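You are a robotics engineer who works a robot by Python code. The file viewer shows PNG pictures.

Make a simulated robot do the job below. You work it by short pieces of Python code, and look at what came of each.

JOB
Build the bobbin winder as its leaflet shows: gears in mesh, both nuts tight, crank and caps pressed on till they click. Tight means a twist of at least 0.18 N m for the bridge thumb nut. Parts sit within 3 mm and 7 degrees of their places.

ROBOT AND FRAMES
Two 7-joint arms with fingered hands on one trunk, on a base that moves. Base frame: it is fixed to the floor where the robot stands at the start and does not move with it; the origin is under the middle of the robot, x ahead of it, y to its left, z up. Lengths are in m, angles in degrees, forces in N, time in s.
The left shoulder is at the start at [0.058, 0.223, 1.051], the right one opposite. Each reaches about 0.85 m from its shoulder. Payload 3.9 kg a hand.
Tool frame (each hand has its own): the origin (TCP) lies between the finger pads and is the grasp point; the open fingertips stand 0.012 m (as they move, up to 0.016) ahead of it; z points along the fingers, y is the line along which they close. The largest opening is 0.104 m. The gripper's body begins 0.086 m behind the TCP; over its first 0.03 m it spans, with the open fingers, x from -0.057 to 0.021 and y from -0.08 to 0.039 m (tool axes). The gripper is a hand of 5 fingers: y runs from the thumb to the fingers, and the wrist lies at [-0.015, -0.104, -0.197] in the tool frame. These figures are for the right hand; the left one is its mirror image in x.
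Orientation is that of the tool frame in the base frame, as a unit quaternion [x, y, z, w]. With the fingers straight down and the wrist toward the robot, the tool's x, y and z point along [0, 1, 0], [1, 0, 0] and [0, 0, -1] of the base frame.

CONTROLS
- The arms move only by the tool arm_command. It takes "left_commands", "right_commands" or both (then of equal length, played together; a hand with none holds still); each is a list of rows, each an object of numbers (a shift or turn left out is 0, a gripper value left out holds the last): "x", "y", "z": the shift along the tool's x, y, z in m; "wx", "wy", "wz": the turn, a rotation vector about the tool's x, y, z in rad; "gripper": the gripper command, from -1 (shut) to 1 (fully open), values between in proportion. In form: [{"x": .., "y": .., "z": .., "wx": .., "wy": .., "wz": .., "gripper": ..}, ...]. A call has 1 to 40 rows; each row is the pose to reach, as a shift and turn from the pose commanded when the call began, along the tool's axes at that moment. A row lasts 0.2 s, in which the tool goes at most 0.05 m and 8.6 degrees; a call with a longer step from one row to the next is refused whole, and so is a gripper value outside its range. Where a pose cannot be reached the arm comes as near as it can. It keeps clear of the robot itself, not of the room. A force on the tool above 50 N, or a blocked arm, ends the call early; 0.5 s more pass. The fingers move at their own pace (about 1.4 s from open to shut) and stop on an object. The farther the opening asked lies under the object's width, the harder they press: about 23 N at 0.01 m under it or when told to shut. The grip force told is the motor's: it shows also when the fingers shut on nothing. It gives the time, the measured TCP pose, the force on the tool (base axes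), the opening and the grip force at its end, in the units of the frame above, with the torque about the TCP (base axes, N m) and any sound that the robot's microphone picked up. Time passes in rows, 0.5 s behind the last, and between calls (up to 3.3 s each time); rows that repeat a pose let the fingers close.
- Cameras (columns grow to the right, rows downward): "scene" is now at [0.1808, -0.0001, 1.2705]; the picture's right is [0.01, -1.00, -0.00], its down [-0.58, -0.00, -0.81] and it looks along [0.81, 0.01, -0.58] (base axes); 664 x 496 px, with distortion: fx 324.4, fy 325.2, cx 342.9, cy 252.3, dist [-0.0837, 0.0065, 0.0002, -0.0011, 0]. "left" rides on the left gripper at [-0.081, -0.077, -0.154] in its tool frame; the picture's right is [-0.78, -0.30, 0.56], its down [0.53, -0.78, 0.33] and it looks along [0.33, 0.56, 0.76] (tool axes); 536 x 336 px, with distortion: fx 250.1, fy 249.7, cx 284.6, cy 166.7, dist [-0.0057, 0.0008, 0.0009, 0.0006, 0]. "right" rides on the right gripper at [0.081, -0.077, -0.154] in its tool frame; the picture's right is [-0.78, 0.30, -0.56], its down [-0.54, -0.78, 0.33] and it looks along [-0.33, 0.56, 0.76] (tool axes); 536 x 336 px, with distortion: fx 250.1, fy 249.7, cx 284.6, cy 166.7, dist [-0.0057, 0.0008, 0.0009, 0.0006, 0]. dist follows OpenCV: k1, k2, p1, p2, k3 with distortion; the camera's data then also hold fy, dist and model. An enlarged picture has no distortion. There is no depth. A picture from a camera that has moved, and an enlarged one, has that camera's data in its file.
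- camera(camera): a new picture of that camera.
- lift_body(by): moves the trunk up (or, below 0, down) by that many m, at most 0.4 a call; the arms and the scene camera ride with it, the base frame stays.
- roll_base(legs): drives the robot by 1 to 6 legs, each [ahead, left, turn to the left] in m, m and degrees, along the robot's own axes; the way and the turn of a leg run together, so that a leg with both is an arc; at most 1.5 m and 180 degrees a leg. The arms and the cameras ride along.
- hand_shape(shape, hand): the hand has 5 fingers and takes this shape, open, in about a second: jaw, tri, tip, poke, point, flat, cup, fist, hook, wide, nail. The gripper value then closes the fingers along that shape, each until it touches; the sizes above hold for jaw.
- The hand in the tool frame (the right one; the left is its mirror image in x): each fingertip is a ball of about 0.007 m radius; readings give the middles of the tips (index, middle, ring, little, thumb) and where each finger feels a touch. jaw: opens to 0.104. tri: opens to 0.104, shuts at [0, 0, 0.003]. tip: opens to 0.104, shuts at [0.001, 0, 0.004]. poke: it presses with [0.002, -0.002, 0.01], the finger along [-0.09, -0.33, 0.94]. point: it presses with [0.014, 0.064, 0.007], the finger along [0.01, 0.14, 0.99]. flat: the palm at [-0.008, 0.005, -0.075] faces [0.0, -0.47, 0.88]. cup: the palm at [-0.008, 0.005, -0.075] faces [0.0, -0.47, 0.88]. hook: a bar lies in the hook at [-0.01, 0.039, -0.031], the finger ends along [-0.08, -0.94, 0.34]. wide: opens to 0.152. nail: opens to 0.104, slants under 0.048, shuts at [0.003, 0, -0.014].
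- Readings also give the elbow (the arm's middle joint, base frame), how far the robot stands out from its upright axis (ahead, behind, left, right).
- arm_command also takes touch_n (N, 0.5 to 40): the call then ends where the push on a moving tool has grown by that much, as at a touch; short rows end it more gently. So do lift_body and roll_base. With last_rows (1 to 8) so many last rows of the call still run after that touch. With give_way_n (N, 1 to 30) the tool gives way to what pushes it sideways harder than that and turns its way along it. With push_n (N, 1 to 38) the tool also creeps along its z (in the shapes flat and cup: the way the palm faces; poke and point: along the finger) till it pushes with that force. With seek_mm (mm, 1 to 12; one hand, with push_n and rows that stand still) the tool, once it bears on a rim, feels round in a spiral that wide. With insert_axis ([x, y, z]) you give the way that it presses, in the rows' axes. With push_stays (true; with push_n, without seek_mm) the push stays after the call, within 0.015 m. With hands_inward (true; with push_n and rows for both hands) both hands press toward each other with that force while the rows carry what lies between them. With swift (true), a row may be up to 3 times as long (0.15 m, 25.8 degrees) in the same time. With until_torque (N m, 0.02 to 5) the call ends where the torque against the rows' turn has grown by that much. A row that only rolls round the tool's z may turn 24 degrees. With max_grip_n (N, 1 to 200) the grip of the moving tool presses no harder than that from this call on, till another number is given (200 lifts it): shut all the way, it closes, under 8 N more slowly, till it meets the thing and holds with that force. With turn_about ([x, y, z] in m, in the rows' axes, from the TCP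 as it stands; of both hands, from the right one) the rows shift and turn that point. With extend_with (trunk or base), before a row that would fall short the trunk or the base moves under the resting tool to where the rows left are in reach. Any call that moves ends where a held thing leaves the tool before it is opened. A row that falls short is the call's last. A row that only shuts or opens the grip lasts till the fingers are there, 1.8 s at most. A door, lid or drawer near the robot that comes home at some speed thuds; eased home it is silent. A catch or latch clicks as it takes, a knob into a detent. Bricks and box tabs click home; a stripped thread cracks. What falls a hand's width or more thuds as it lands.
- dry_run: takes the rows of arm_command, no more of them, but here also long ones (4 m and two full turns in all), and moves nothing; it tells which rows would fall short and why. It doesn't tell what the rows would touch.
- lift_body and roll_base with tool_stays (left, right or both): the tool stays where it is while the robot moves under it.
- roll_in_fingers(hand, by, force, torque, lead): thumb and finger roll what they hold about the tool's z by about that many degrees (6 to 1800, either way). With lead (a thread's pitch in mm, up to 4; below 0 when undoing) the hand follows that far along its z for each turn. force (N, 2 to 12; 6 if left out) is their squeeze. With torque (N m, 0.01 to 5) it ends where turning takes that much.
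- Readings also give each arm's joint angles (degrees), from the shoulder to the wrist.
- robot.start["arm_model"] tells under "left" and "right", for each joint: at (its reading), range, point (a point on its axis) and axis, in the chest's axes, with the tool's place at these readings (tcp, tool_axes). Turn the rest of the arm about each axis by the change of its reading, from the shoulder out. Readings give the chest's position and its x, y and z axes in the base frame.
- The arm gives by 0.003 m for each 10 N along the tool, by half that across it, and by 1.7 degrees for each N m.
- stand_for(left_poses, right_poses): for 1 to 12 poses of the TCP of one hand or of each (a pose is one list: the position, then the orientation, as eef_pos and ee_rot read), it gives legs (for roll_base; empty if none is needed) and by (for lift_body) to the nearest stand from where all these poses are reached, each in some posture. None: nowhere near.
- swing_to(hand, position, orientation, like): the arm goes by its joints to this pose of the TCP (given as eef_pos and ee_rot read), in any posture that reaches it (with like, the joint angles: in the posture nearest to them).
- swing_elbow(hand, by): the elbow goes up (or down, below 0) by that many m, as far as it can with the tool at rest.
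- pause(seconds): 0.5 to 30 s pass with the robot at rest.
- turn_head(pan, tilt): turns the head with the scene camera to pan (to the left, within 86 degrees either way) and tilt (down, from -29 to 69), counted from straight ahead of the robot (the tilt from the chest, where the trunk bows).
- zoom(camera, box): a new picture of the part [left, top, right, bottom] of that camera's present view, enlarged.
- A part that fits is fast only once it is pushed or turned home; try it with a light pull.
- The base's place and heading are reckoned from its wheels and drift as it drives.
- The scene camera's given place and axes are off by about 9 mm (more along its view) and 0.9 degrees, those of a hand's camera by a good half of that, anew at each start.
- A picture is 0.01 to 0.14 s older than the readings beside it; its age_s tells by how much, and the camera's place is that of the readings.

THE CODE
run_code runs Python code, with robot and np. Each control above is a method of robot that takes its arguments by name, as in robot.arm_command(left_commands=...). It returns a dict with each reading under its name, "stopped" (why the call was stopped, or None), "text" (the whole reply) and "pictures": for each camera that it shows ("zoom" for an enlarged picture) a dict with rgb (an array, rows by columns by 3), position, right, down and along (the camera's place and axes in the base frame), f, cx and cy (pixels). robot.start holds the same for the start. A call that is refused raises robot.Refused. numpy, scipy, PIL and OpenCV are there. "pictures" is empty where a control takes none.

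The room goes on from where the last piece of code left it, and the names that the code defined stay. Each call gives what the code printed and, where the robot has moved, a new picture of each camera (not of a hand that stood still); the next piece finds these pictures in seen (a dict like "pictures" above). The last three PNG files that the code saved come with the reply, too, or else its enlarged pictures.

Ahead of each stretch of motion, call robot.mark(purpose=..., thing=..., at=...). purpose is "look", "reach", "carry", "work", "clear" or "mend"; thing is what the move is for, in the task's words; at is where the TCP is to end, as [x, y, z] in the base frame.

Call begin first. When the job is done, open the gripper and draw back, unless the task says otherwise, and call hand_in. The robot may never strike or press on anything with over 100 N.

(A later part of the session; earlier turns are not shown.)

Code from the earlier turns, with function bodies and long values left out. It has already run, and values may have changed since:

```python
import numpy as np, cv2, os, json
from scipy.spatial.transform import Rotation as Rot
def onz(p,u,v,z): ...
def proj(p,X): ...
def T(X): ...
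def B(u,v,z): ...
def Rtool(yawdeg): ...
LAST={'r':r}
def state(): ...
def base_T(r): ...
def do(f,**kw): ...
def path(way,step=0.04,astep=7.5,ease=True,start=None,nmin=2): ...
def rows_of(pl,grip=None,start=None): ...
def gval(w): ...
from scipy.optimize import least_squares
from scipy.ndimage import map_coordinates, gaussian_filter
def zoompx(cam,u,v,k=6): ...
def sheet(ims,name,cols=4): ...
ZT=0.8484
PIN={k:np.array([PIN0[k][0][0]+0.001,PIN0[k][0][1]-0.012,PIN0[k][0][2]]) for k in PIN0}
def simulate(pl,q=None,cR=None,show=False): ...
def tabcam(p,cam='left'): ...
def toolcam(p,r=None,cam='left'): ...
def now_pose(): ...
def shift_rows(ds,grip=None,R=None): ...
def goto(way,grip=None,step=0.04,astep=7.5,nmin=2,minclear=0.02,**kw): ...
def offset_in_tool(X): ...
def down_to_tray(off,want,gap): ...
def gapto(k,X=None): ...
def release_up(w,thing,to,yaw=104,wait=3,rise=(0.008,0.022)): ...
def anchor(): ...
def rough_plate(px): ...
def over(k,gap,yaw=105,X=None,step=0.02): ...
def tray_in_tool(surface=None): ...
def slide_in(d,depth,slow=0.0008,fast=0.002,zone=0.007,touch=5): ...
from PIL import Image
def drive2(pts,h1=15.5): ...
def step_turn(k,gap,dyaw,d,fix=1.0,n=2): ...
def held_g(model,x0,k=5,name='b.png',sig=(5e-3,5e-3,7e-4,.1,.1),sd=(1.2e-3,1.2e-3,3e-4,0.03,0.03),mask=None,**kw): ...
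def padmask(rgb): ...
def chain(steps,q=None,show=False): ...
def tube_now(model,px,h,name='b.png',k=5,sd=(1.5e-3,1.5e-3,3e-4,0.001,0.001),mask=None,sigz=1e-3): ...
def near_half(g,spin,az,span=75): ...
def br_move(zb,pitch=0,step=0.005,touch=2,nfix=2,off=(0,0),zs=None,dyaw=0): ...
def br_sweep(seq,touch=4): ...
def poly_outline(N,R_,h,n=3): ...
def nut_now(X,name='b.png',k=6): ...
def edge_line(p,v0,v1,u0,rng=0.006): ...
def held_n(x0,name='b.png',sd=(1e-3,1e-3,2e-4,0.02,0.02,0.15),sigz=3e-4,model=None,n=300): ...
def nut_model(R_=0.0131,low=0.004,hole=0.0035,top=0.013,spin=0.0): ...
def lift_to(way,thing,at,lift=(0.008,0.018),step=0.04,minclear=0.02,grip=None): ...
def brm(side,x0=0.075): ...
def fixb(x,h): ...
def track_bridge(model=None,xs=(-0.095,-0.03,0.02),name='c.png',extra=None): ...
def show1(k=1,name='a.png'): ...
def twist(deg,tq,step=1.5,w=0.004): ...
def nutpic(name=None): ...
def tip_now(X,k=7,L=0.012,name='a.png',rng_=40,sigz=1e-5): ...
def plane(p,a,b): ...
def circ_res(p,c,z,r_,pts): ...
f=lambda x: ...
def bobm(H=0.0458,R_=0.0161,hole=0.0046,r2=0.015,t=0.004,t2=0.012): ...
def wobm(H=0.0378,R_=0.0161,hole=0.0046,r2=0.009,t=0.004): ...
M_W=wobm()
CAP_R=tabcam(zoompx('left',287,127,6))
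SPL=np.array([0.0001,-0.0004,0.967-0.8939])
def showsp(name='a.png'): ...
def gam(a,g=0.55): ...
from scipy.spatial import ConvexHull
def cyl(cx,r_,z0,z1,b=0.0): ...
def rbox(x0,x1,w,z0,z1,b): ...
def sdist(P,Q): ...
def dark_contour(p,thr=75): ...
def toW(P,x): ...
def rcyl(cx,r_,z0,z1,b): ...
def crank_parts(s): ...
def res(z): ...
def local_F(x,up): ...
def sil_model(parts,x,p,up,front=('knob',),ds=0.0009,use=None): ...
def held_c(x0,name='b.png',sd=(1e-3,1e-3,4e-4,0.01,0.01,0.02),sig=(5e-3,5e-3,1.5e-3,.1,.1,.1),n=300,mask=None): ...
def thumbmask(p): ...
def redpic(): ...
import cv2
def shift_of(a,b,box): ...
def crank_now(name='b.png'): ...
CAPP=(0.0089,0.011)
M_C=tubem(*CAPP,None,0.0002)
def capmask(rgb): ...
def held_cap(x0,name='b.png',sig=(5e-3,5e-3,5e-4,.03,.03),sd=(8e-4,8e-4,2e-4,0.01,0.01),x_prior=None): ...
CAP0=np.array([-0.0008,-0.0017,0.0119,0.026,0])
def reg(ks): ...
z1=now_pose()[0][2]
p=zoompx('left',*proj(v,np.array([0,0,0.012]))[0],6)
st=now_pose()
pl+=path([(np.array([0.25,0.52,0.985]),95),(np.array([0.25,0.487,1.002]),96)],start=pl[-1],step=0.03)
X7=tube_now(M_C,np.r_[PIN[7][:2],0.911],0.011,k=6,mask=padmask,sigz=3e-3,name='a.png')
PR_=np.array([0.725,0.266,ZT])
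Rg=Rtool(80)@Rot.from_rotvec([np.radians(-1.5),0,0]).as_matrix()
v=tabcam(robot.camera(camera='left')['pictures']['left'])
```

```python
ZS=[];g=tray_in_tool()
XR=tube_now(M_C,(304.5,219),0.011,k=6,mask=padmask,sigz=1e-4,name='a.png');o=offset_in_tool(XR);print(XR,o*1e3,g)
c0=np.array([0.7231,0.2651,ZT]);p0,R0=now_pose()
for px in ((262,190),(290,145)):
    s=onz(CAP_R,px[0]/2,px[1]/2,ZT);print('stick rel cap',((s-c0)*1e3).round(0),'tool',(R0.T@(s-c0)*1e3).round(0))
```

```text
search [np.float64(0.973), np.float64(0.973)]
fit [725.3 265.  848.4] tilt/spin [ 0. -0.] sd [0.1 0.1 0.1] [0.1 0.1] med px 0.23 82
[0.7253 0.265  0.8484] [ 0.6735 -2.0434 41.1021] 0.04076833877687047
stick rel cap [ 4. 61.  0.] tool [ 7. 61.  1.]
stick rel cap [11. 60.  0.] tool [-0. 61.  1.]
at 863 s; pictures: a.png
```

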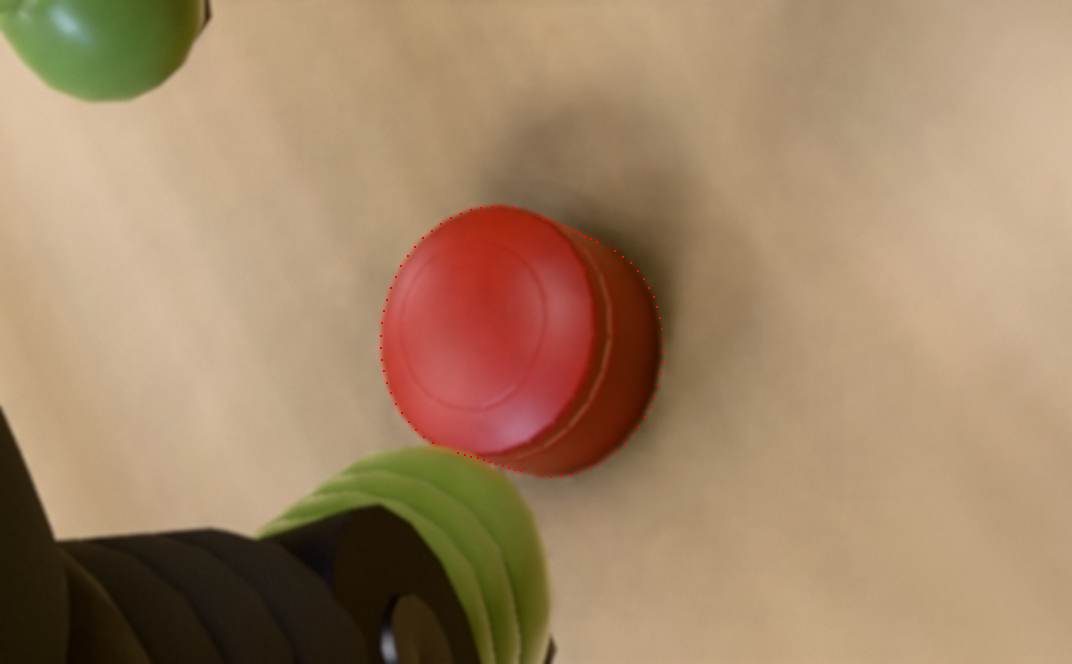

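```python
r=down_to_tray(o[:2],(-0.001,-0.001),g-0.0118)
RAW=held_g(M_C,np.array([-0.001,-0.001,0.0118,0.026,0]),k=6,sig=(5e-3,5e-3,3e-4,.02,.02),sd=(1.5e-3,1.5e-3,2e-4,0.005,0.005),name=None)
assert abs(RAW[0]+0.001)<0.003 and abs(RAW[1]+0.001)<0.003
row=dict(x=float(RAW[0]+0.0013),y=float(RAW[1]+0.001),gripper=gval(0.0055))
r=do('arm_command',left_commands=[row]*3,max_grip_n=9,push_n=2)
print(r['left_fingertips']);t=r['left_touch'];assert t[0] and t[1] and t[4],t
robot.mark(purpose='carry',thing='red cap',at=list(B(PIN[5][0],PIN[5][1],0.97)))
r=do('arm_command',left_commands=shift_rows([(0,0,0.004),(0,0,0.011),(0,0,0.02)]))
print(r['left_fingertips'])
def held_cap(x0=None,name='b.png',show=True):
    """fit the cap's outline to the edge of its colour patch, away from the fingers"""
    v=toolcam(robot.camera(camera='left')['pictures']['left']);x0=np.array(CAP0 if x0 is None else x0,float)
    p=toolcam(zoompx('left',*proj(v,np.array([-0.001,-0.0015,0.007]))[0],6));LAST['held']=p
    a=gaussian_filter(p['rgb'].astype(float),(0.7,0.7,0));red=(a[...,0]>a[...,1]*1.9)&(a[...,0]>a[...,2]*1.7)&(a[...,0]>45)
    n,lab,st,_=cv2.connectedComponentsWithStats(red.astype(np.uint8));k=1+np.argmax(st[1:,4]);m=(lab==k).astype(np.uint8)
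    c=max(cv2.findContours(m,cv2.RETR_EXTERNAL,cv2.CHAIN_APPROX_NONE)[0],key=len)[:,0].astype(float)
    hand=padmask(p['rgb'])|((a.max(2)<60)&thumbmask(p)&~red);hand=cv2.dilate(hand.astype(np.uint8),np.ones((9,9),np.uint8))>0
    c=c[~hand[c[:,1].astype(int),c[:,0].astype(int)]];P=cyl(0,CAPP[0]-0.0001,0.0001,CAPP[1]-0.0001)
    H=lambda x:proj(p,x[:3]+P@local_F(np.r_[x,0],-1).T)
    o=least_squares(lambda x:np.r_[(sdist(H(x),c)+0.5)/2,(x[2]-CAP0[2])/5e-4,(x[3:]-CAP0[3:])/0.025],x0,x_scale=[1e-3]*3+[.02]*2,loss='soft_l1')
    print('   cap',(o.x[:3]*1e3).round(1),np.degrees(o.x[3:]).round(1),'px',np.abs(o.fun[:-3]*2).mean().round(2),len(c))
    if name:
        im=cv2.resize(p['rgb'],None,fx=3,fy=3,interpolation=cv2.INTER_CUBIC);Q=H(o.x);cv2.polylines(im,[np.round(((Q[ConvexHull(Q).vertices]+0.5)*3-0.5)*8).astype(np.int32)],True,(0,255,255),1,cv2.LINE_AA,3)
        for q in c: cv2.circle(im,(int(q[0]*3+1),int(q[1]*3+1)),1,(255,255,0),-1)
        Image.fromarray(im[154:854,454:1154]).save(name)
    return o.x
RAW=held_cap()
```

```text
stop stopped in row 8 (left hand): the force on the tool changed by as much as was asked; the commanded pose now lies on the row's line, as far along as the tool got | t 865.3 | p [0.7246 0.2668 0.8605] yaw 80.0 tiltvec [0.32 1.41] | F [0.  1.1 1.8] Tq [-0.022 -0.052  0.02 ] | w 0.0328 gf 0.1
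   q [32.1, 104.5, -93.0, 112.3, 11.6, -42.7, 133.2] elbow [0.542 0.139 1.321] clear 0.131 chest [ 0.688 -0.385  1.266]
   extra {'left_touch': [None, None, None, None, [-0.0034, -0.0272, 0.0128]], "left joints allow a turn about the tool's z of": [50.0, -100.0], 'stopped in row 8 (left hand)': "the force on the tool changed by as much as was asked; the commanded pose now lies on the row's line, as far along as the tool got"}
   search [np.float64(0.968), np.float64(0.968), np.float64(0.968), np.float64(0.968), np.float64(0.968)]
fit [-1.8 -1.2 12. ] tilt/spin [ 1.4 -0. ] sd [0.2 0.2 0.3] [0.9 0.9] med px 0.5 82
stop None | t 867.6 | p [0.7244 0.2651 0.8604] yaw 80.0 tiltvec [0.32 1.41] | F [0.3 0.1 2.2] Tq [ 0.02  -0.024  0.02 ] | w 0.0114 gf 9.1
   q [32.1, 104.4, -93.0, 112.3, 11.5, -42.8, 133.3] elbow [0.546 0.14  1.319] clear 0.132 chest [ 0.688 -0.386  1.266]
   extra {'left_mean force': [-0.17, -0.18, 1.56], 'left_touch': [[-0.0062, 0.0069, 0.0045], [0.0053, 0.008, 0.0038], None, None, [-0.0012, -0.0085, 0.004]], 'right_mean force': [-0.14, -0.13, -0.01], "left joints allow a turn about the tool's z of": [50.0, -100.0]}
[[-0.0089, 0.0111, 0.0039], [0.0075, 0.0114, 0.0034], [0.0251, -0.005, -0.0651], [0.038, -0.0063, -0.0712], [-0.0005, -0.0143, 0.0029]]
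stop None | t 869.2 | p [0.7232 0.2656 0.8785] yaw 80.0 tiltvec [0.33 1.3 ] | F [-0.7  0.1  0.2] Tq [0.017 0.039 0.04 ] | w 0.0113 gf 9.3
   q [32.0, 107.2, -91.1, 114.4, 14.1, -42.5, 130.6] elbow [0.537 0.135 1.332] clear 0.138 chest [ 0.688 -0.386  1.266]
   extra {'left_touch': [[-0.006, 0.0074, 0.004], [0.0052, 0.0092, 0.0039], None, None, [0.0004, -0.0078, 0.0015]], "left joints allow a turn about the tool's z of": [360.0, -100.0]}
[[-0.0089, 0.0111, 0.0039], [0.0075, 0.0114, 0.0034], [0.0251, -0.005, -0.0651], [0.038, -0.0063, -0.0712], [-0.0005, -0.0143, 0.0029]]
   cap [ 0.7  2.2 18. ] [ 2.6 -1.2] px 7.19 284
at 869 s; pictures: scene, left, b.png
```

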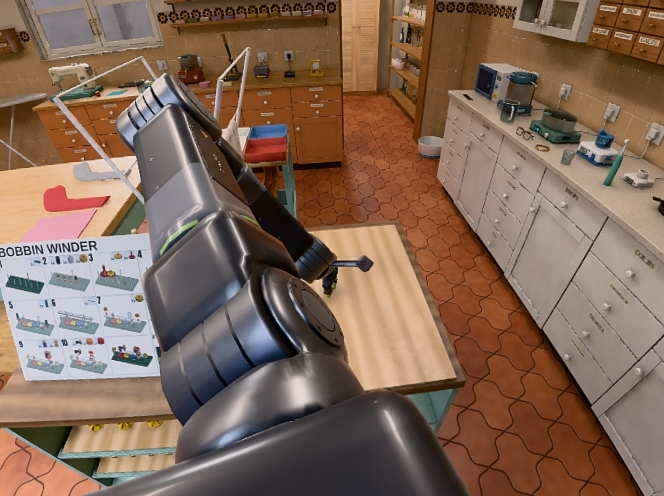

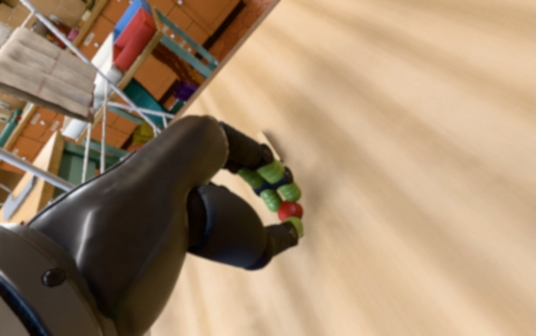

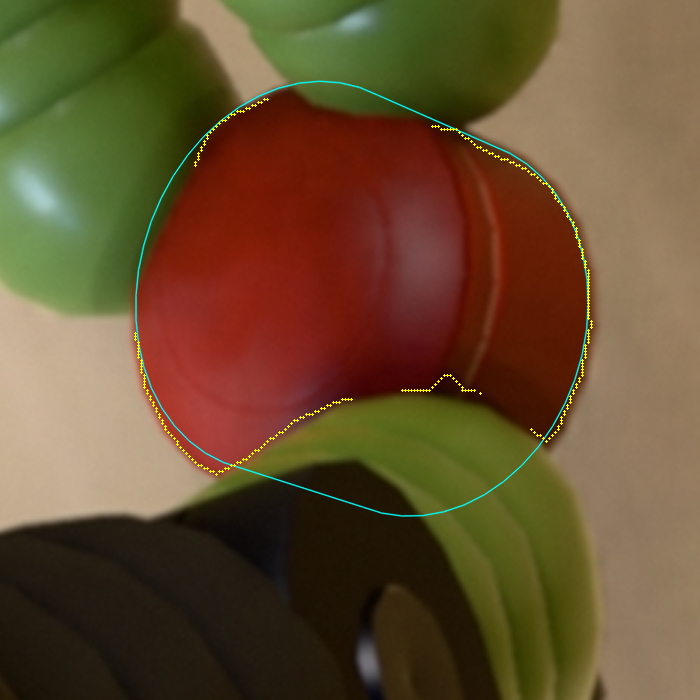

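```python
def held_cap(x0=None,name='b.png'):
    v=toolcam(robot.camera(camera='left')['pictures']['left']);x0=np.array(CAP0 if x0 is None else x0,float)
    p=toolcam(zoompx('left',*proj(v,np.array([-0.001,-0.0015,0.007]))[0],6));LAST['held']=p
    a=gaussian_filter(p['rgb'].astype(float),(0.7,0.7,0));red=(a[...,0]>a[...,1]*1.8)&(a[...,0]>a[...,2]*1.6)&(a[...,0]>35)
    n,lab,st,_=cv2.connectedComponentsWithStats(red.astype(np.uint8));k=1+np.argmax(st[1:,4]);m=(lab==k).astype(np.uint8)
    c=max(cv2.findContours(m,cv2.RETR_EXTERNAL,cv2.CHAIN_APPROX_NONE)[0],key=len)[:,0].astype(float)
    x_,y_=c[:,0]*3-454,c[:,1]*3-154;c=c[((x_<205)&(y_>325)&(y_<460))|((x_>505)&(y_>150)&(y_<415))];P=cyl(0,CAPP[0]-0.0001,0.0001,CAPP[1]-0.0001)
    H=lambda x:proj(p,x[:3]+P@local_F(np.r_[x,0],-1).T)
    o=least_squares(lambda x:np.r_[(sdist(H(x),c)+0.8)/3,(x[2]-CAP0[2])/5e-4,(x[3:]-CAP0[3:])/0.025],x0,x_scale=[1e-3]*3+[.02]*2,loss='soft_l1')
    print('   cap',(o.x[:3]*1e3).round(1),np.degrees(o.x[3:]).round(1),'px',np.abs(o.fun[:-3]*3).mean().round(2),len(c))
    if name:
        im=cv2.resize(p['rgb'],None,fx=3,fy=3,interpolation=cv2.INTER_CUBIC);Q=H(o.x);cv2.polylines(im,[np.round(((Q[ConvexHull(Q).vertices]+0.5)*3-0.5)*8).astype(np.int32)],True,(0,255,255),1,cv2.LINE_AA,3)
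        for q in c: cv2.circle(im,(int(q[0]*3+1),int(q[1]*3+1)),1,(255,255,0),-1)
        Image.fromarray(im[154:854,454:1154]).save(name)
    return o.x
RAW=held_cap(name=None)
assert abs(RAW[2]-0.012)<0.002
bu,bv,_=base_T(state())
r=goto([(np.array([0.71,0.29,0.925]),83),(np.array([bu-0.10,bv+0.795,1.005]),97)],step=0.04)
t=r['left_touch'];assert t[0] and t[1] and t[4],t
r=drive2([(0.6,-0.332),(0.402,-0.324)])
RAW=held_cap()
pc=robot.camera(camera='left')['pictures']['left']
Image.fromarray(pc['rgb']).resize((1072,672),Image.LANCZOS).save('a.png')
v=tabcam(pc)
for k in PIN: print(k, proj(v,PIN[k]).round(1))
```

```text
cap [-1.3 -0.1 13.5] [ 1.6 -0.1] px 0.54 136
   plan: rows 8 q [  6. 123. -76.  89.  78. -14.  91.] clear 0.137 max dq 10.4
stop None | t 871.9 | p [0.6205 0.4165 1.0029] yaw 97.2 tiltvec [-0.    0.47] | F [-0.5  0.9 -1. ] Tq [-0.004  0.009  0.03 ] | w 0.0121 gf 9.0
   q [5.0, 122.6, -75.7, 89.5, 73.4, -13.4, 95.7] elbow [0.58  0.114 1.427] clear 0.136 chest [ 0.686 -0.384  1.266]
   extra {'left_touch': [[-0.0054, 0.0074, 0.0042], [0.0062, 0.0075, 0.0035], None, None, [-0.0008, -0.0081, 0.0022]], "left joints allow a turn about the tool's z of": [100.0, -90.0]}
stop None | t 875.1 | p [0.3116 0.4721 1.0037] yaw 96.6 tiltvec [ 0.03 -0.11] | F [0.6 0.  0.4] Tq [-0.004  0.009  0.   ] | w 0.012 gf 9.1
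   q [3.7, 122.8, -75.4, 89.3, 76.3, -12.5, 93.6] elbow [0.27  0.169 1.428] clear 0.114 chest [ 0.372 -0.328  1.268]
   extra {'left_touch': [[-0.0057, 0.0069, 0.0042], [0.0058, 0.0075, 0.0034], None, None, [0.0001, -0.0073, 0.0031]]}
   base [ 0.4023 -0.3163 15.8538] min clear 0.104
   cap [-2.2 -0.5 12. ] [ 1.7 -4.1] px 0.66 140
1 [[208.1 288.2]]
2 [[247.9 274.3]]
3 [[264.6 260.5]]
4 [[292.4 245.3]]
5 [[329.4 230.3]]
6 [[356.3 206.1]]
7 [[272.8 199.3]]
at 875 s; pictures: scene, right, left, b.png, a.png
```

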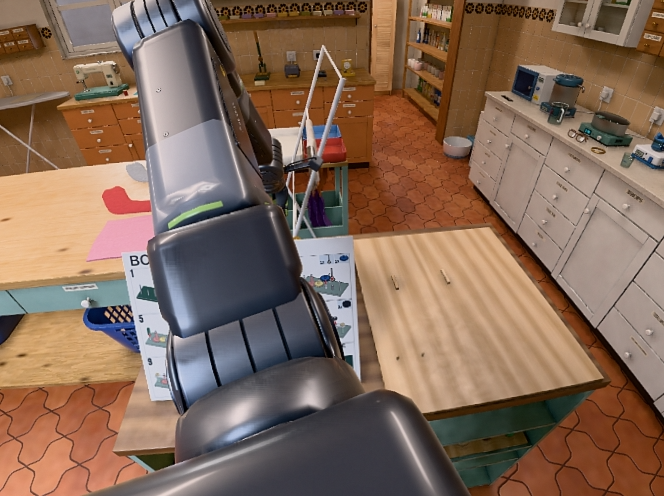

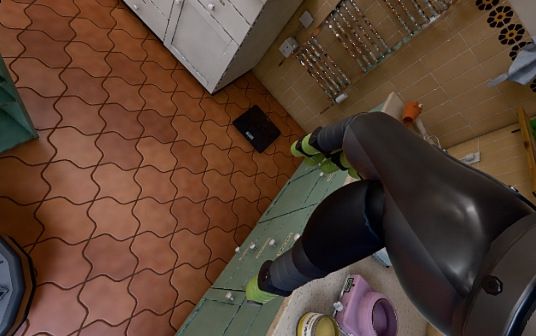

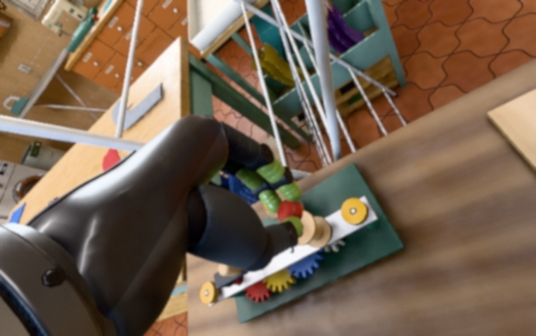

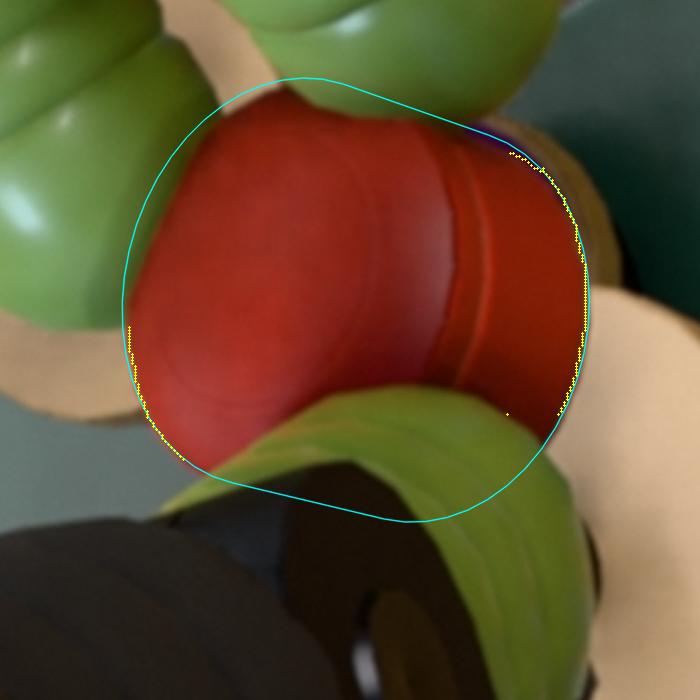

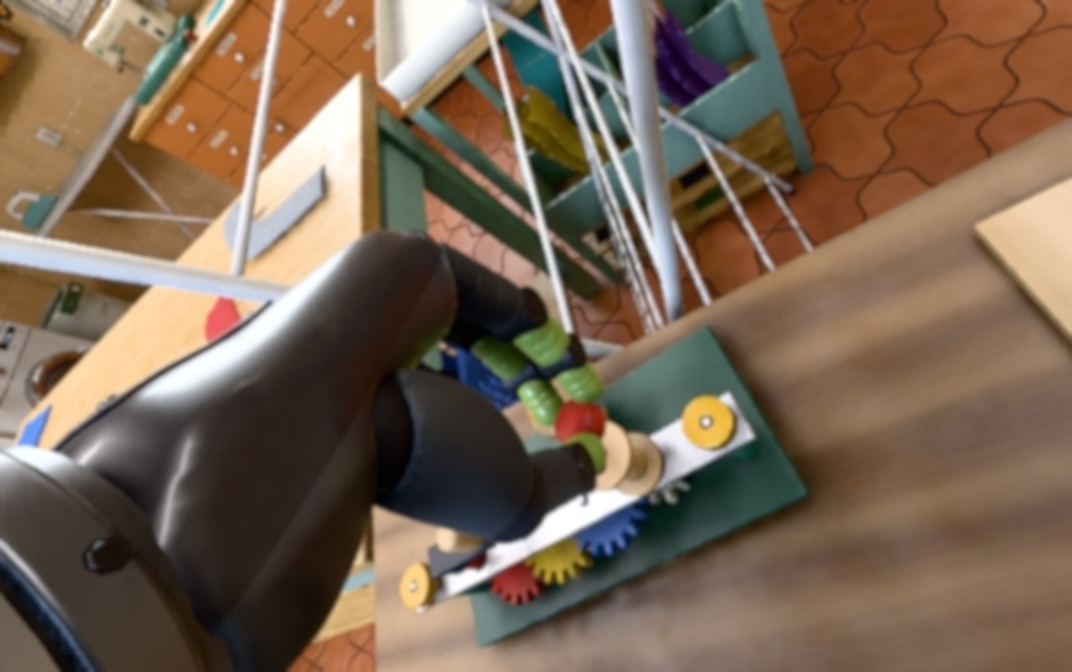

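```python
rough_plate({6:(353,211),1:(206.5,293)})
reg([1,6]);anchor()
def capH(x): return np.array([x[0],x[1]-0.0004,x[2],x[3],x[4]*0.7])
HELD=capH(RAW);d=gapto(5,PIN[5]+SPL)
r=over(5,0.0045,yaw=97,X=PIN[5]+SPL,step=0.008)
reg([1,6]);RAW=held_cap();HELD=capH(RAW);d=gapto(5,PIN[5]+SPL)
XW2=tube_now(M_W,np.r_[PIN[5][:2],0.9168],0.038,k=5,mask=lambda a:padmask(a)|(a[...,0]>a[...,1]*1.8),sigz=3e-4,name='a.png');print((XW2-PIN[5])*1e3)
```

```text
rough [0.2342 0.4637] 7.319350416987577
   plate [0.234  0.464  0.9091] row 7.30 tilt [ 0.01 -0.08] moved [-0.3  0.3 -0.8] resid [-0.3  0.   0.1 -0.1 -1.  -0.   0.1 -0.5] 
   reframed: base [ 0.4007 -0.313  15.3549] tcp [0.3169 0.4761 1.0037]
   pin - part (mm) [-17.81   0.01 -24.73] lean [-3.2  1.5]
   plan: rows 6 q [ 10. 120. -79.  90.  61. -19. 104.] clear 0.1 max dq 3.7
stop None | t 877.6 | p [0.3008 0.4758 0.9847] yaw 97.0 tiltvec [-3.14  1.69] | F [-0.9  0.1 -0.7] Tq [ 0.022 -0.002  0.02 ] | w 0.012 gf 9.1
   q [10.8, 119.8, -79.1, 89.9, 60.4, -18.8, 104.2] elbow [0.254 0.177 1.412] clear 0.1 chest [ 0.372 -0.325  1.268]
   extra {'left_touch': [[-0.0058, 0.0064, 0.0044], [0.0059, 0.0084, 0.0042], None, None, [0.0003, -0.0082, 0.0038]], "left joints allow a turn about the tool's z of": [110.0, -110.0]}
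   plate [0.2386 0.469  0.9094] row 6.84 tilt [ 0.01 -0.05] moved [-0.6  0.3  0.4] resid [-0.2  0.   0.1 -0.  -0.6  0.1  0.  -0.3] 
   cap [-1.4 -0.3 12.7] [ 1.3 -0.6] px 0.61 136
   pin - part (mm) [ 0.06  0.5  -5.32] lean [ 2.4 -0.3]
   search [np.float64(0.737), np.float64(0.737)]
fit [301.5 476.  916.8] tilt/spin [-0. -0.] sd [0.1 0.1 0.3] [0.1 0.1] med px 0.3 196
[ 0.2643 -0.503  23.3398]
at 878 s; pictures: scene, left, b.png, a.png
```

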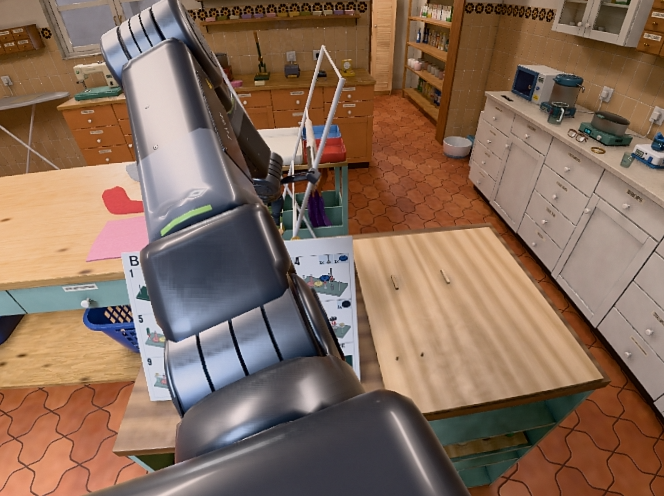

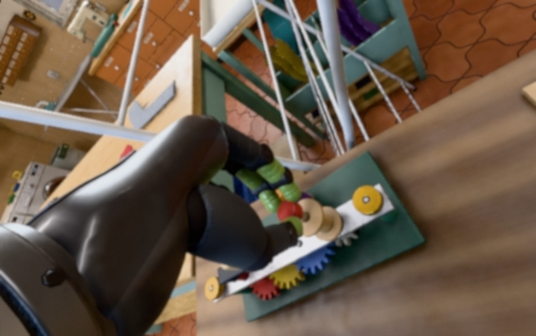

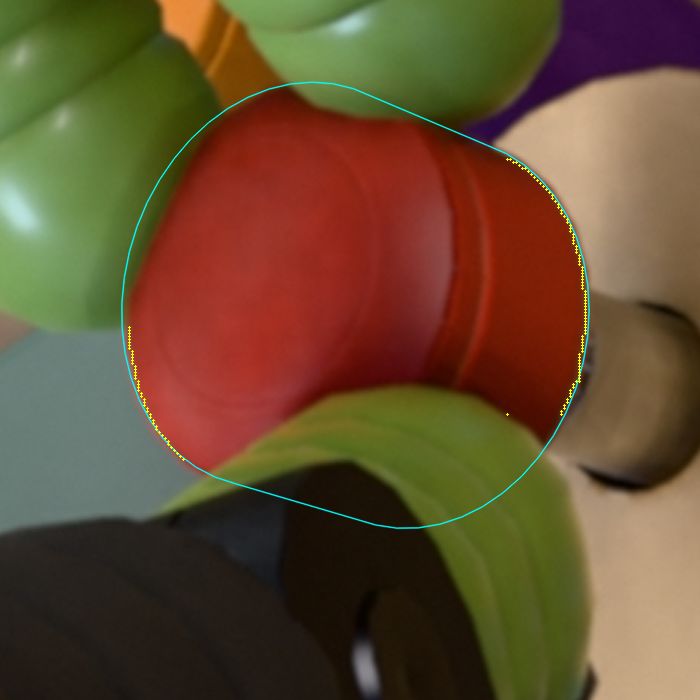

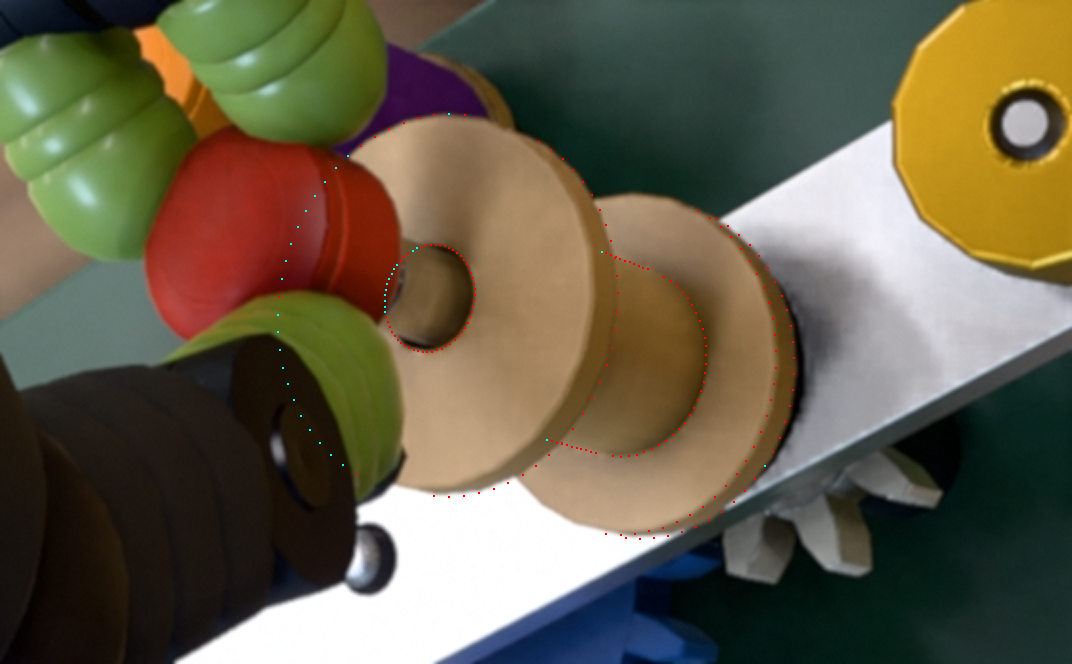

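```python
HELD=np.array([-0.0018,-0.0010,0.0121,np.radians(1.4),np.radians(-1.6)])
d=gapto(5,PIN[5]+SPL)
r=step_turn(5,0.002,0,d,fix=0.9)
reg([1,6]);RAW=held_cap(name=None);d=gapto(5,PIN[5]+SPL)
assert np.hypot(*d[:2])<0.002
z0=now_pose()[0][2]
r=slide_in(d*[0.8,0.8,1],0.0105,zone=0.005,fast=0.0012,touch=3.0)
print('sank',(z0-now_pose()[0][2])*1e3, r['left_fingertips'])
reg([1,6]);RAW=held_cap();d=gapto(5,PIN[5]+SPL)
```

```text
pin - part (mm) [-0.36  0.74 -5.91] lean [ 1.3 -0.4]
stop None | t 878.6 | p [0.2996 0.477  0.9807] yaw 96.9 tiltvec [-2.14  1.  ] | F [-0.5  0.  -0.4] Tq [-0.002 -0.022  0.   ] | w 0.012 gf 8.9
   q [10.1, 119.2, -79.5, 88.6, 62.4, -16.7, 103.1] elbow [0.255 0.179 1.408] clear 0.102 chest [ 0.372 -0.325  1.268]
   extra {'left_touch': [[-0.0062, 0.0069, 0.0042], [0.0058, 0.0076, 0.004], None, None, [-0.0003, -0.008, 0.0026]], "left joints allow a turn about the tool's z of": [100.0, -110.0]}
   plate [0.2382 0.4685 0.9099] row 6.88 tilt [ 0.   -0.01] moved [-0.4 -0.6  0.4] resid [-0.  -0.   0.   0.  -0.   0.1  0.  -0. ] 
   cap [-1.7 -0.4 12.4] [ 1.5 -1.1] px 0.74 137
   pin - part (mm) [ 0.16 -0.3  -1.79] lean [0.2 0.2]
stop None | t 881.4 | p [0.2988 0.4769 0.9695] yaw 96.9 tiltvec [-2.17  1.11] | F [-0.3 -0.   1.8] Tq [-0.004  0.009  0.01 ] | w 0.0119 gf 9.0
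   q [11.8, 117.4, -80.5, 87.8, 59.6, -17.6, 104.7] elbow [0.251 0.183 1.398] clear 0.096 chest [ 0.372 -0.326  1.268]
   extra {'left_touch': [[-0.0048, 0.0068, 0.0042], [0.0057, 0.0071, 0.0042], None, None, [-0.0002, -0.0088, 0.0028]], "left joints allow a turn about the tool's z of": [100.0, -110.0]}
sank 11.393435997194779 [[-0.0077, 0.0099, 0.0036], [0.0081, 0.0115, 0.0044], [0.0246, -0.0041, -0.0646], [0.038, -0.0063, -0.0712], [0.0012, -0.0131, 0.0022]]
   plate [0.2391 0.4699 0.9097] row 6.81 tilt [ 0.   -0.02] moved [ 0.9  1.4 -0.1] resid [-0.1  0.   0.  -0.  -0.2 -0.1  0.  -0.1] 
   cap [-1.4 -1.1 12.1] [ 0.8 -3.9] px 0.74 136
   pin - part (mm) [ 0.49 -1.41  9.49] lean [0.3 0.2]
at 881 s; pictures: scene, left, b.png
```

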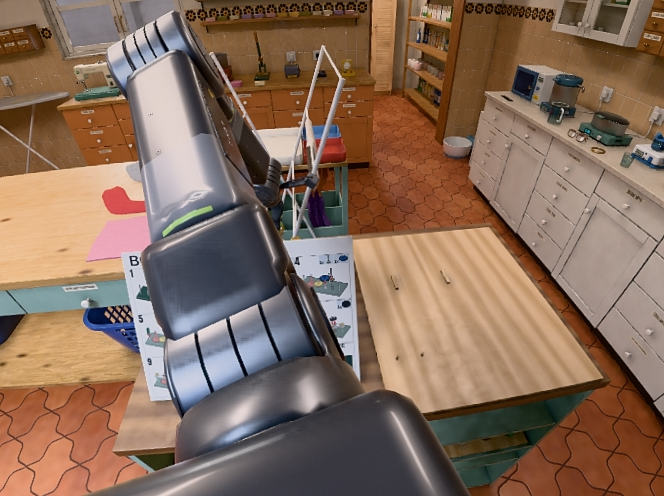

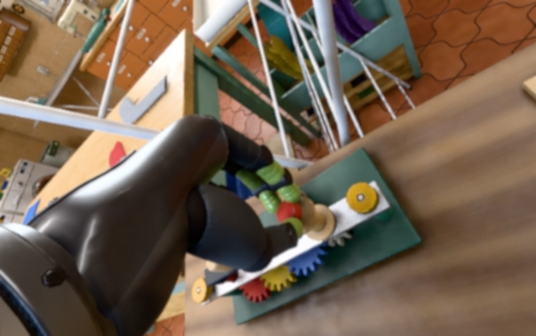

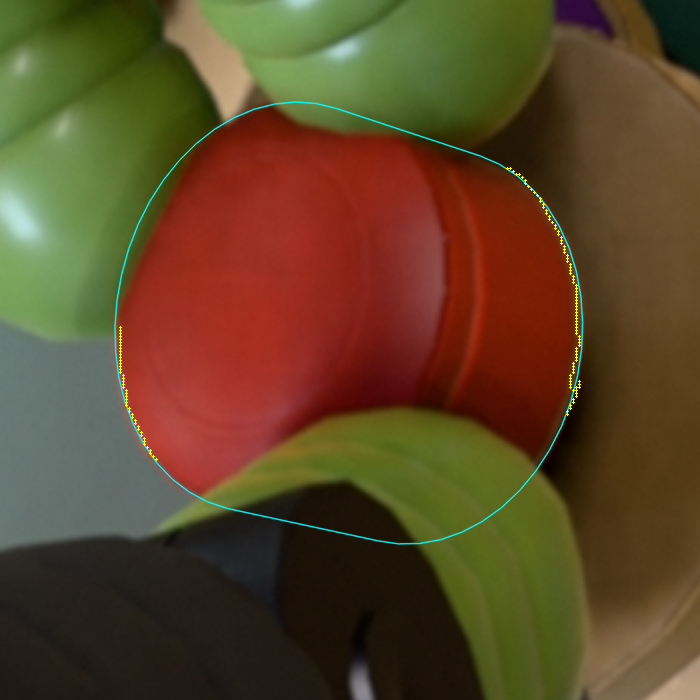

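```python
robot.mark(purpose='work',thing='red cap',at=list(B(*(now_pose()[0]-[0,0,0.002]))))
z0=now_pose()[0][2]
r=do('arm_command',left_commands=shift_rows([(0,0,0)]*2+[(0,0,-0.001*i) for i in range(1,16)],grip=-1.0),touch_n=15,max_grip_n=18)
print('sank',(z0-now_pose()[0][2])*1e3, r['left_fingertips']);print(r['text'][-250:])
v=toolcam(robot.camera(camera='left')['pictures']['left']);p=zoompx('left',*proj(v,np.array([0,0,0.012]))[0],6)
Image.fromarray(p['rgb']).resize((1072,672),Image.LANCZOS).save('a.png')
```

```text
stop stopped in row 17 (left hand): the force on the tool changed by as much as was asked; the commanded pose now lies on the row's line, as far along as the tool got | t 885.5 | p [0.3001 0.4771 0.9665] yaw 97.0 tiltvec [-1.84  1.19] | F [ 0.5 -0.5  3.4] Tq [ 0.033 -0.03   0.   ] | w 0.0103 gf 17.7
   q [12.9, 116.7, -81.0, 87.5, 58.3, -18.1, 105.6] elbow [0.25  0.184 1.396] clear 0.093 chest [ 0.372 -0.327  1.267]
   extra {'left_touch': [[-0.0065, 0.0062, 0.0034], [0.0074, 0.0078, 0.0021], None, None, [0.0, -0.008, 0.0013]], "left joints allow a turn about the tool's z of": [100.0, -110.0], 'heard': 'snap', 'stopped in row 17 (left hand)': "the force on the tool changed by as much as was asked; the commanded pose now lies on the row's line, as far along as the tool got"}
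sank 4.1308112703295485 [[-0.0077, 0.0099, 0.0036], [0.0101, 0.0102, 0.003], [0.0246, -0.0041, -0.0646], [0.0369, -0.0059, -0.0701], [0.0004, -0.0135, 0.0019]]
1047, 0.9945, 0.0002], [-0.0009, -0.0001, 1.0]]
head pan, tilt: [68.0, 39.9]
heard: snap
stopped in row 17 (left hand): the force on the tool changed by as much as was asked; the commanded pose now lies on the row's line, as far along as the tool got
at 885 s; pictures: scene, left, a.png
```

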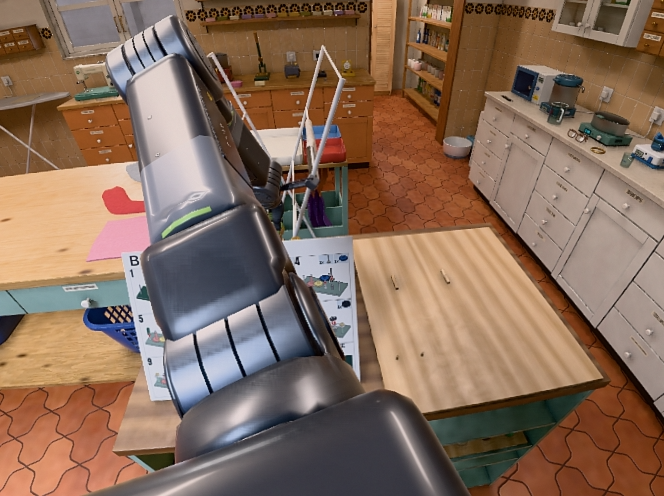

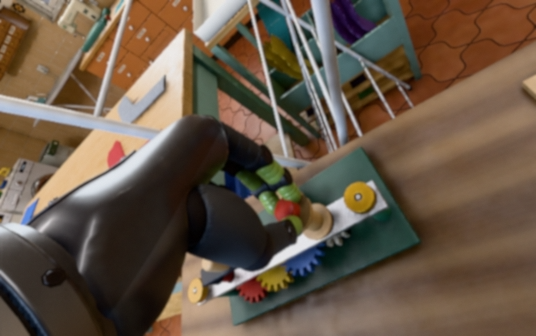

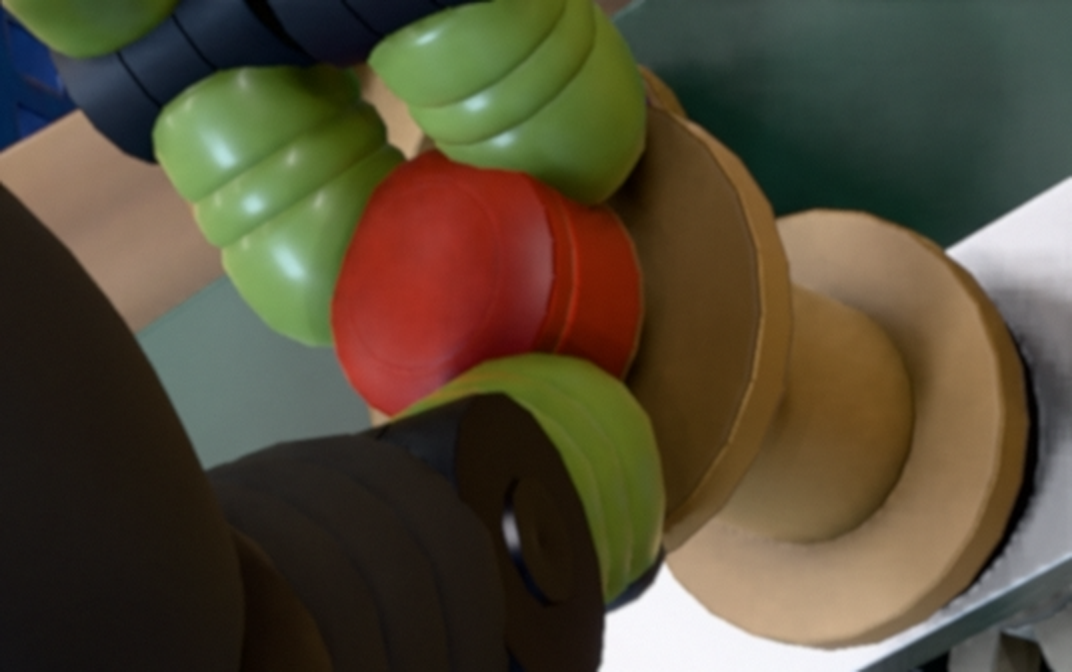

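```python
def sppic():
    v=tabcam(robot.camera(camera='left')['pictures']['left']);return zoompx('left',*proj(v,PIN[5]+[0.012,-0.004,0.025])[0],5)['rgb']
A=sppic();z1=now_pose()[0][2]
r=do('arm_command',left_commands=shift_rows([(0,0,h) for h in (0.002,0.004,0.0055,0.0055,0.0055)]))
Bp=sppic();print('rose',(now_pose()[0][2]-z1)*1e3)
sheet([A,Bp],'a.png',2)
reg([1,6])
XW2=tube_now(M_W,np.r_[PIN[5][:2],0.918],0.038,k=5,mask=lambda a:padmask(a)|(a[...,0]>a[...,1]*1.8),sigz=3e-3,name='b.png');print((XW2-PIN[5])*1e3)
```

```text
stop None | t 886.5 | p [0.3    0.4766 0.9682] yaw 97.0 tiltvec [-1.95  1.17] | F [ 0.3 -0.1 -0.4] Tq [0.009 0.004 0.01 ] | w 0.0104 gf 18.1
   q [12.9, 117.4, -80.9, 88.2, 58.5, -18.2, 105.5] elbow [0.248 0.184 1.398] clear 0.092 chest [ 0.372 -0.327  1.266]
   extra {'left_mean force': [0.49, 0.15, 0.13], 'left_touch': [[-0.0069, 0.007, 0.0031], [0.0072, 0.0076, 0.0023], None, None, [0.0007, -0.0084, 0.0003]], 'right_mean force': [0.13, 0.33, 0.08], "left joints allow a turn about the tool's z of": [100.0, -110.0]}
rose 2.4321133431755015
   plate [0.2384 0.4687 0.9092] row 6.71 tilt [ 0.01 -0.06] moved [-0.7 -1.2 -0.5] resid [-0.2  0.   0.1 -0.1 -0.9 -0.2  0.  -0.4] 
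   search [np.float64(0.488), np.float64(0.488)]
fit [301.1 476.1 918.2] tilt/spin [-0.  0.] sd [0.3 0.2 0.7] [0.1 0.1] med px 0.4 137
[ 0.1639  0.0487 24.9412]
at 887 s; pictures: scene, a.png, b.png
```

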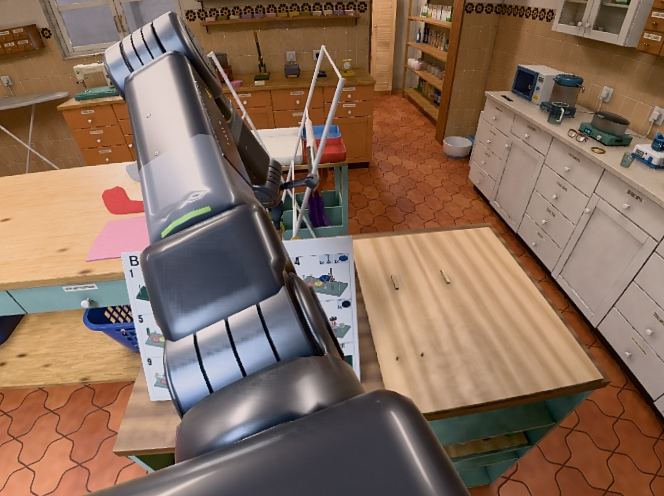

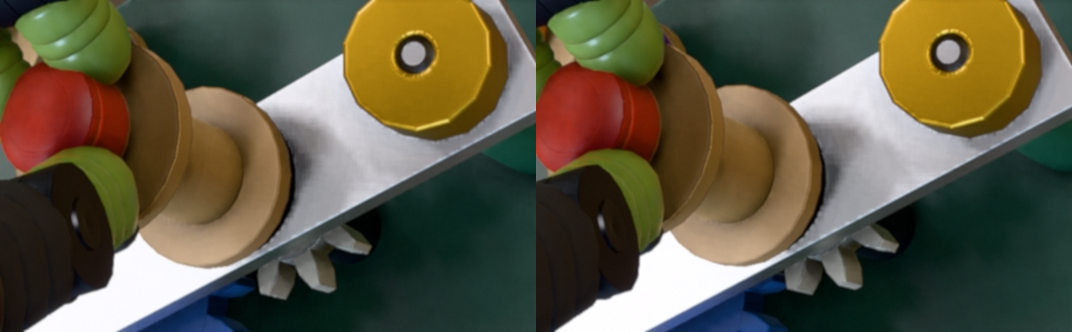

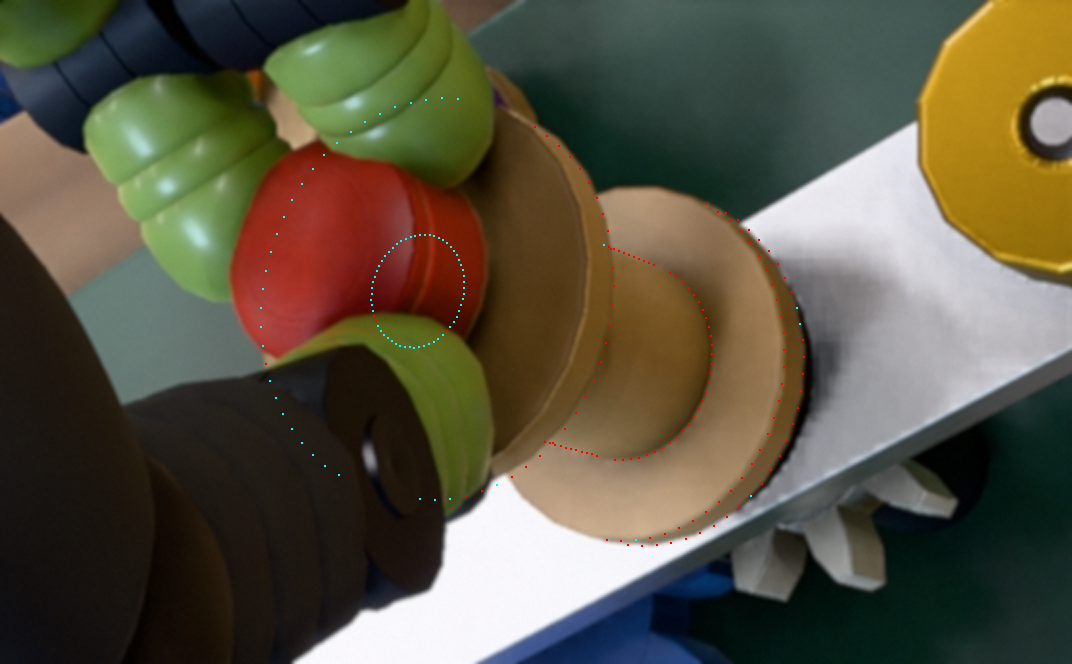

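```python
r=do('arm_command',left_commands=shift_rows([(0,0,-0.0012),(0,0,-0.0024)]))
print(now_pose())
```

```text
stop None | t 887.1 | p [0.2994 0.4778 0.9653] yaw 97.0 tiltvec [-1.95  1.17] | F [-0.2  1.1  0. ] Tq [ 0.    0.   -0.04] | w 0.0104 gf 17.6
   q [12.9, 116.9, -81.0, 87.8, 58.5, -18.1, 105.5] elbow [0.251 0.182 1.396] clear 0.091 chest [ 0.372 -0.327  1.266]
   extra {'left_touch': [[-0.0064, 0.0064, 0.0022], [0.0066, 0.0085, 0.0017], None, None, [0.0015, -0.0081, 0.001]], "left joints allow a turn about the tool's z of": [100.0, -110.0]}
(array([0.3004, 0.4786, 0.9669]), array([[-0.9917, -0.1242, -0.0344],
       [-0.1249,  0.992 ,  0.0194],
       [ 0.0318,  0.0236, -0.9992]]))
at 887 s; pictures: scene
```

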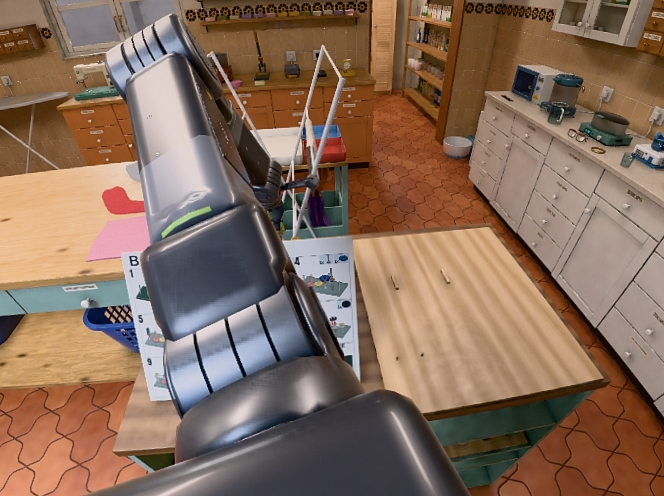

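```python
r=release_up(0.034,'red cap',np.array([0.315,0.475,1.025]),yaw=97,wait=3,rise=(0.007,0.02,0.035))
```

```text
plan [  3. 126. -75.  90.  86. -13.  85.] 0.094 8.9
stop None | t 890.5 | p [0.3141 0.4727 1.0241] yaw 96.9 tiltvec [ 0.14 -0.08] | F [0.5 0.4 0.1] Tq [0.009 0.004 0.03 ] | w 0.0354 gf 0.0
   q [0.7, 126.5, -75.3, 90.7, 85.3, -10.3, 87.7] elbow [0.285 0.162 1.447] clear 0.123 chest [ 0.372 -0.327  1.266]
   extra {"left joints allow a turn about the tool's z of": [0.0, -110.0]}
at 891 s; pictures: scene, left
```

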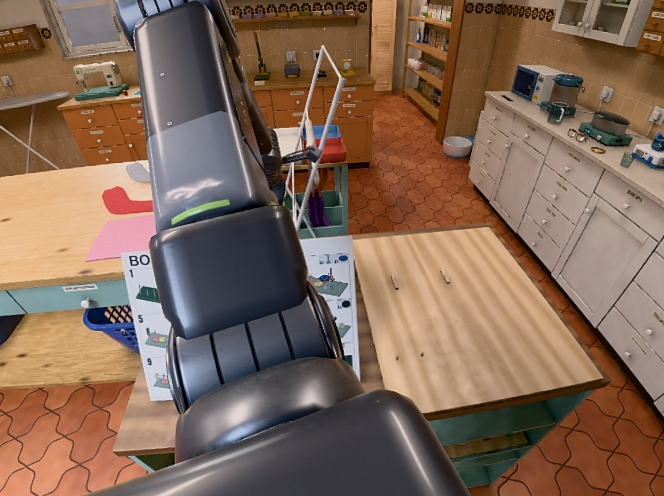

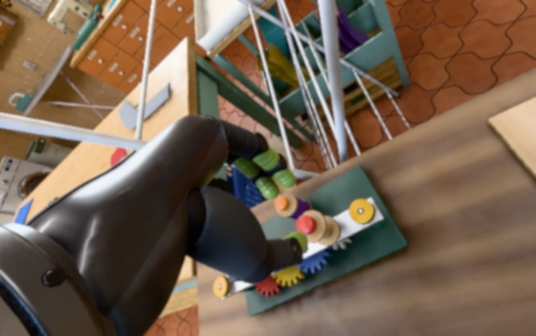

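```python
try:
    print(reg([1,6]))
except Exception as e: print('reg',e)
for name,M,xy,z,h,k in [('wood',M_W,PIN[5][:2],0.917,0.038,5)]:
    try:
        print(name,tube_now(M,np.r_[xy,z],h,k=k,mask=padmask,sigz=3e-3))
    except Exception as e: print(name,e)
try:
    print('red cap',tube_now(M_C,np.r_[PIN[5][:2],0.9565],0.011,k=5,mask=padmask,sigz=3e-3))
except Exception as e: print('cap',e)
z=robot.zoom(camera='left',box=[200,160,420,320])
from PIL import Image
Image.fromarray(z['pictures']['zoom']['rgb']).save('final_left.png')
```

```text
plate [0.2379 0.4695 0.9109] row 6.89 tilt [-0.01  0.09] moved [-0.5  0.8  1.7] resid [ 0.4 -0.1 -0.2  0.1  1.3  0.3 -0.1  0.5] 
[ 0.2379  0.4695  0.9109  0.1202 -0.0002  0.0015]
   search [np.float64(0.554), np.float64(0.553)]
fit [300.8 476.2 918.6] tilt/spin [-0. -0.] sd [0.3 0.2 0.6] [0.1 0.1] med px 0.36 190
wood [0.3008 0.4762 0.9186]
   search [np.float64(0.913), np.float64(0.913)]
fit [299.2 477.5 956.1] tilt/spin [-0.  0.] sd [0.5 0.4 1. ] [0.1 0.1] med px 0.17 74
red cap [0.2992 0.4775 0.9561]
at 891 s; pictures: b.png, final_left.png
```

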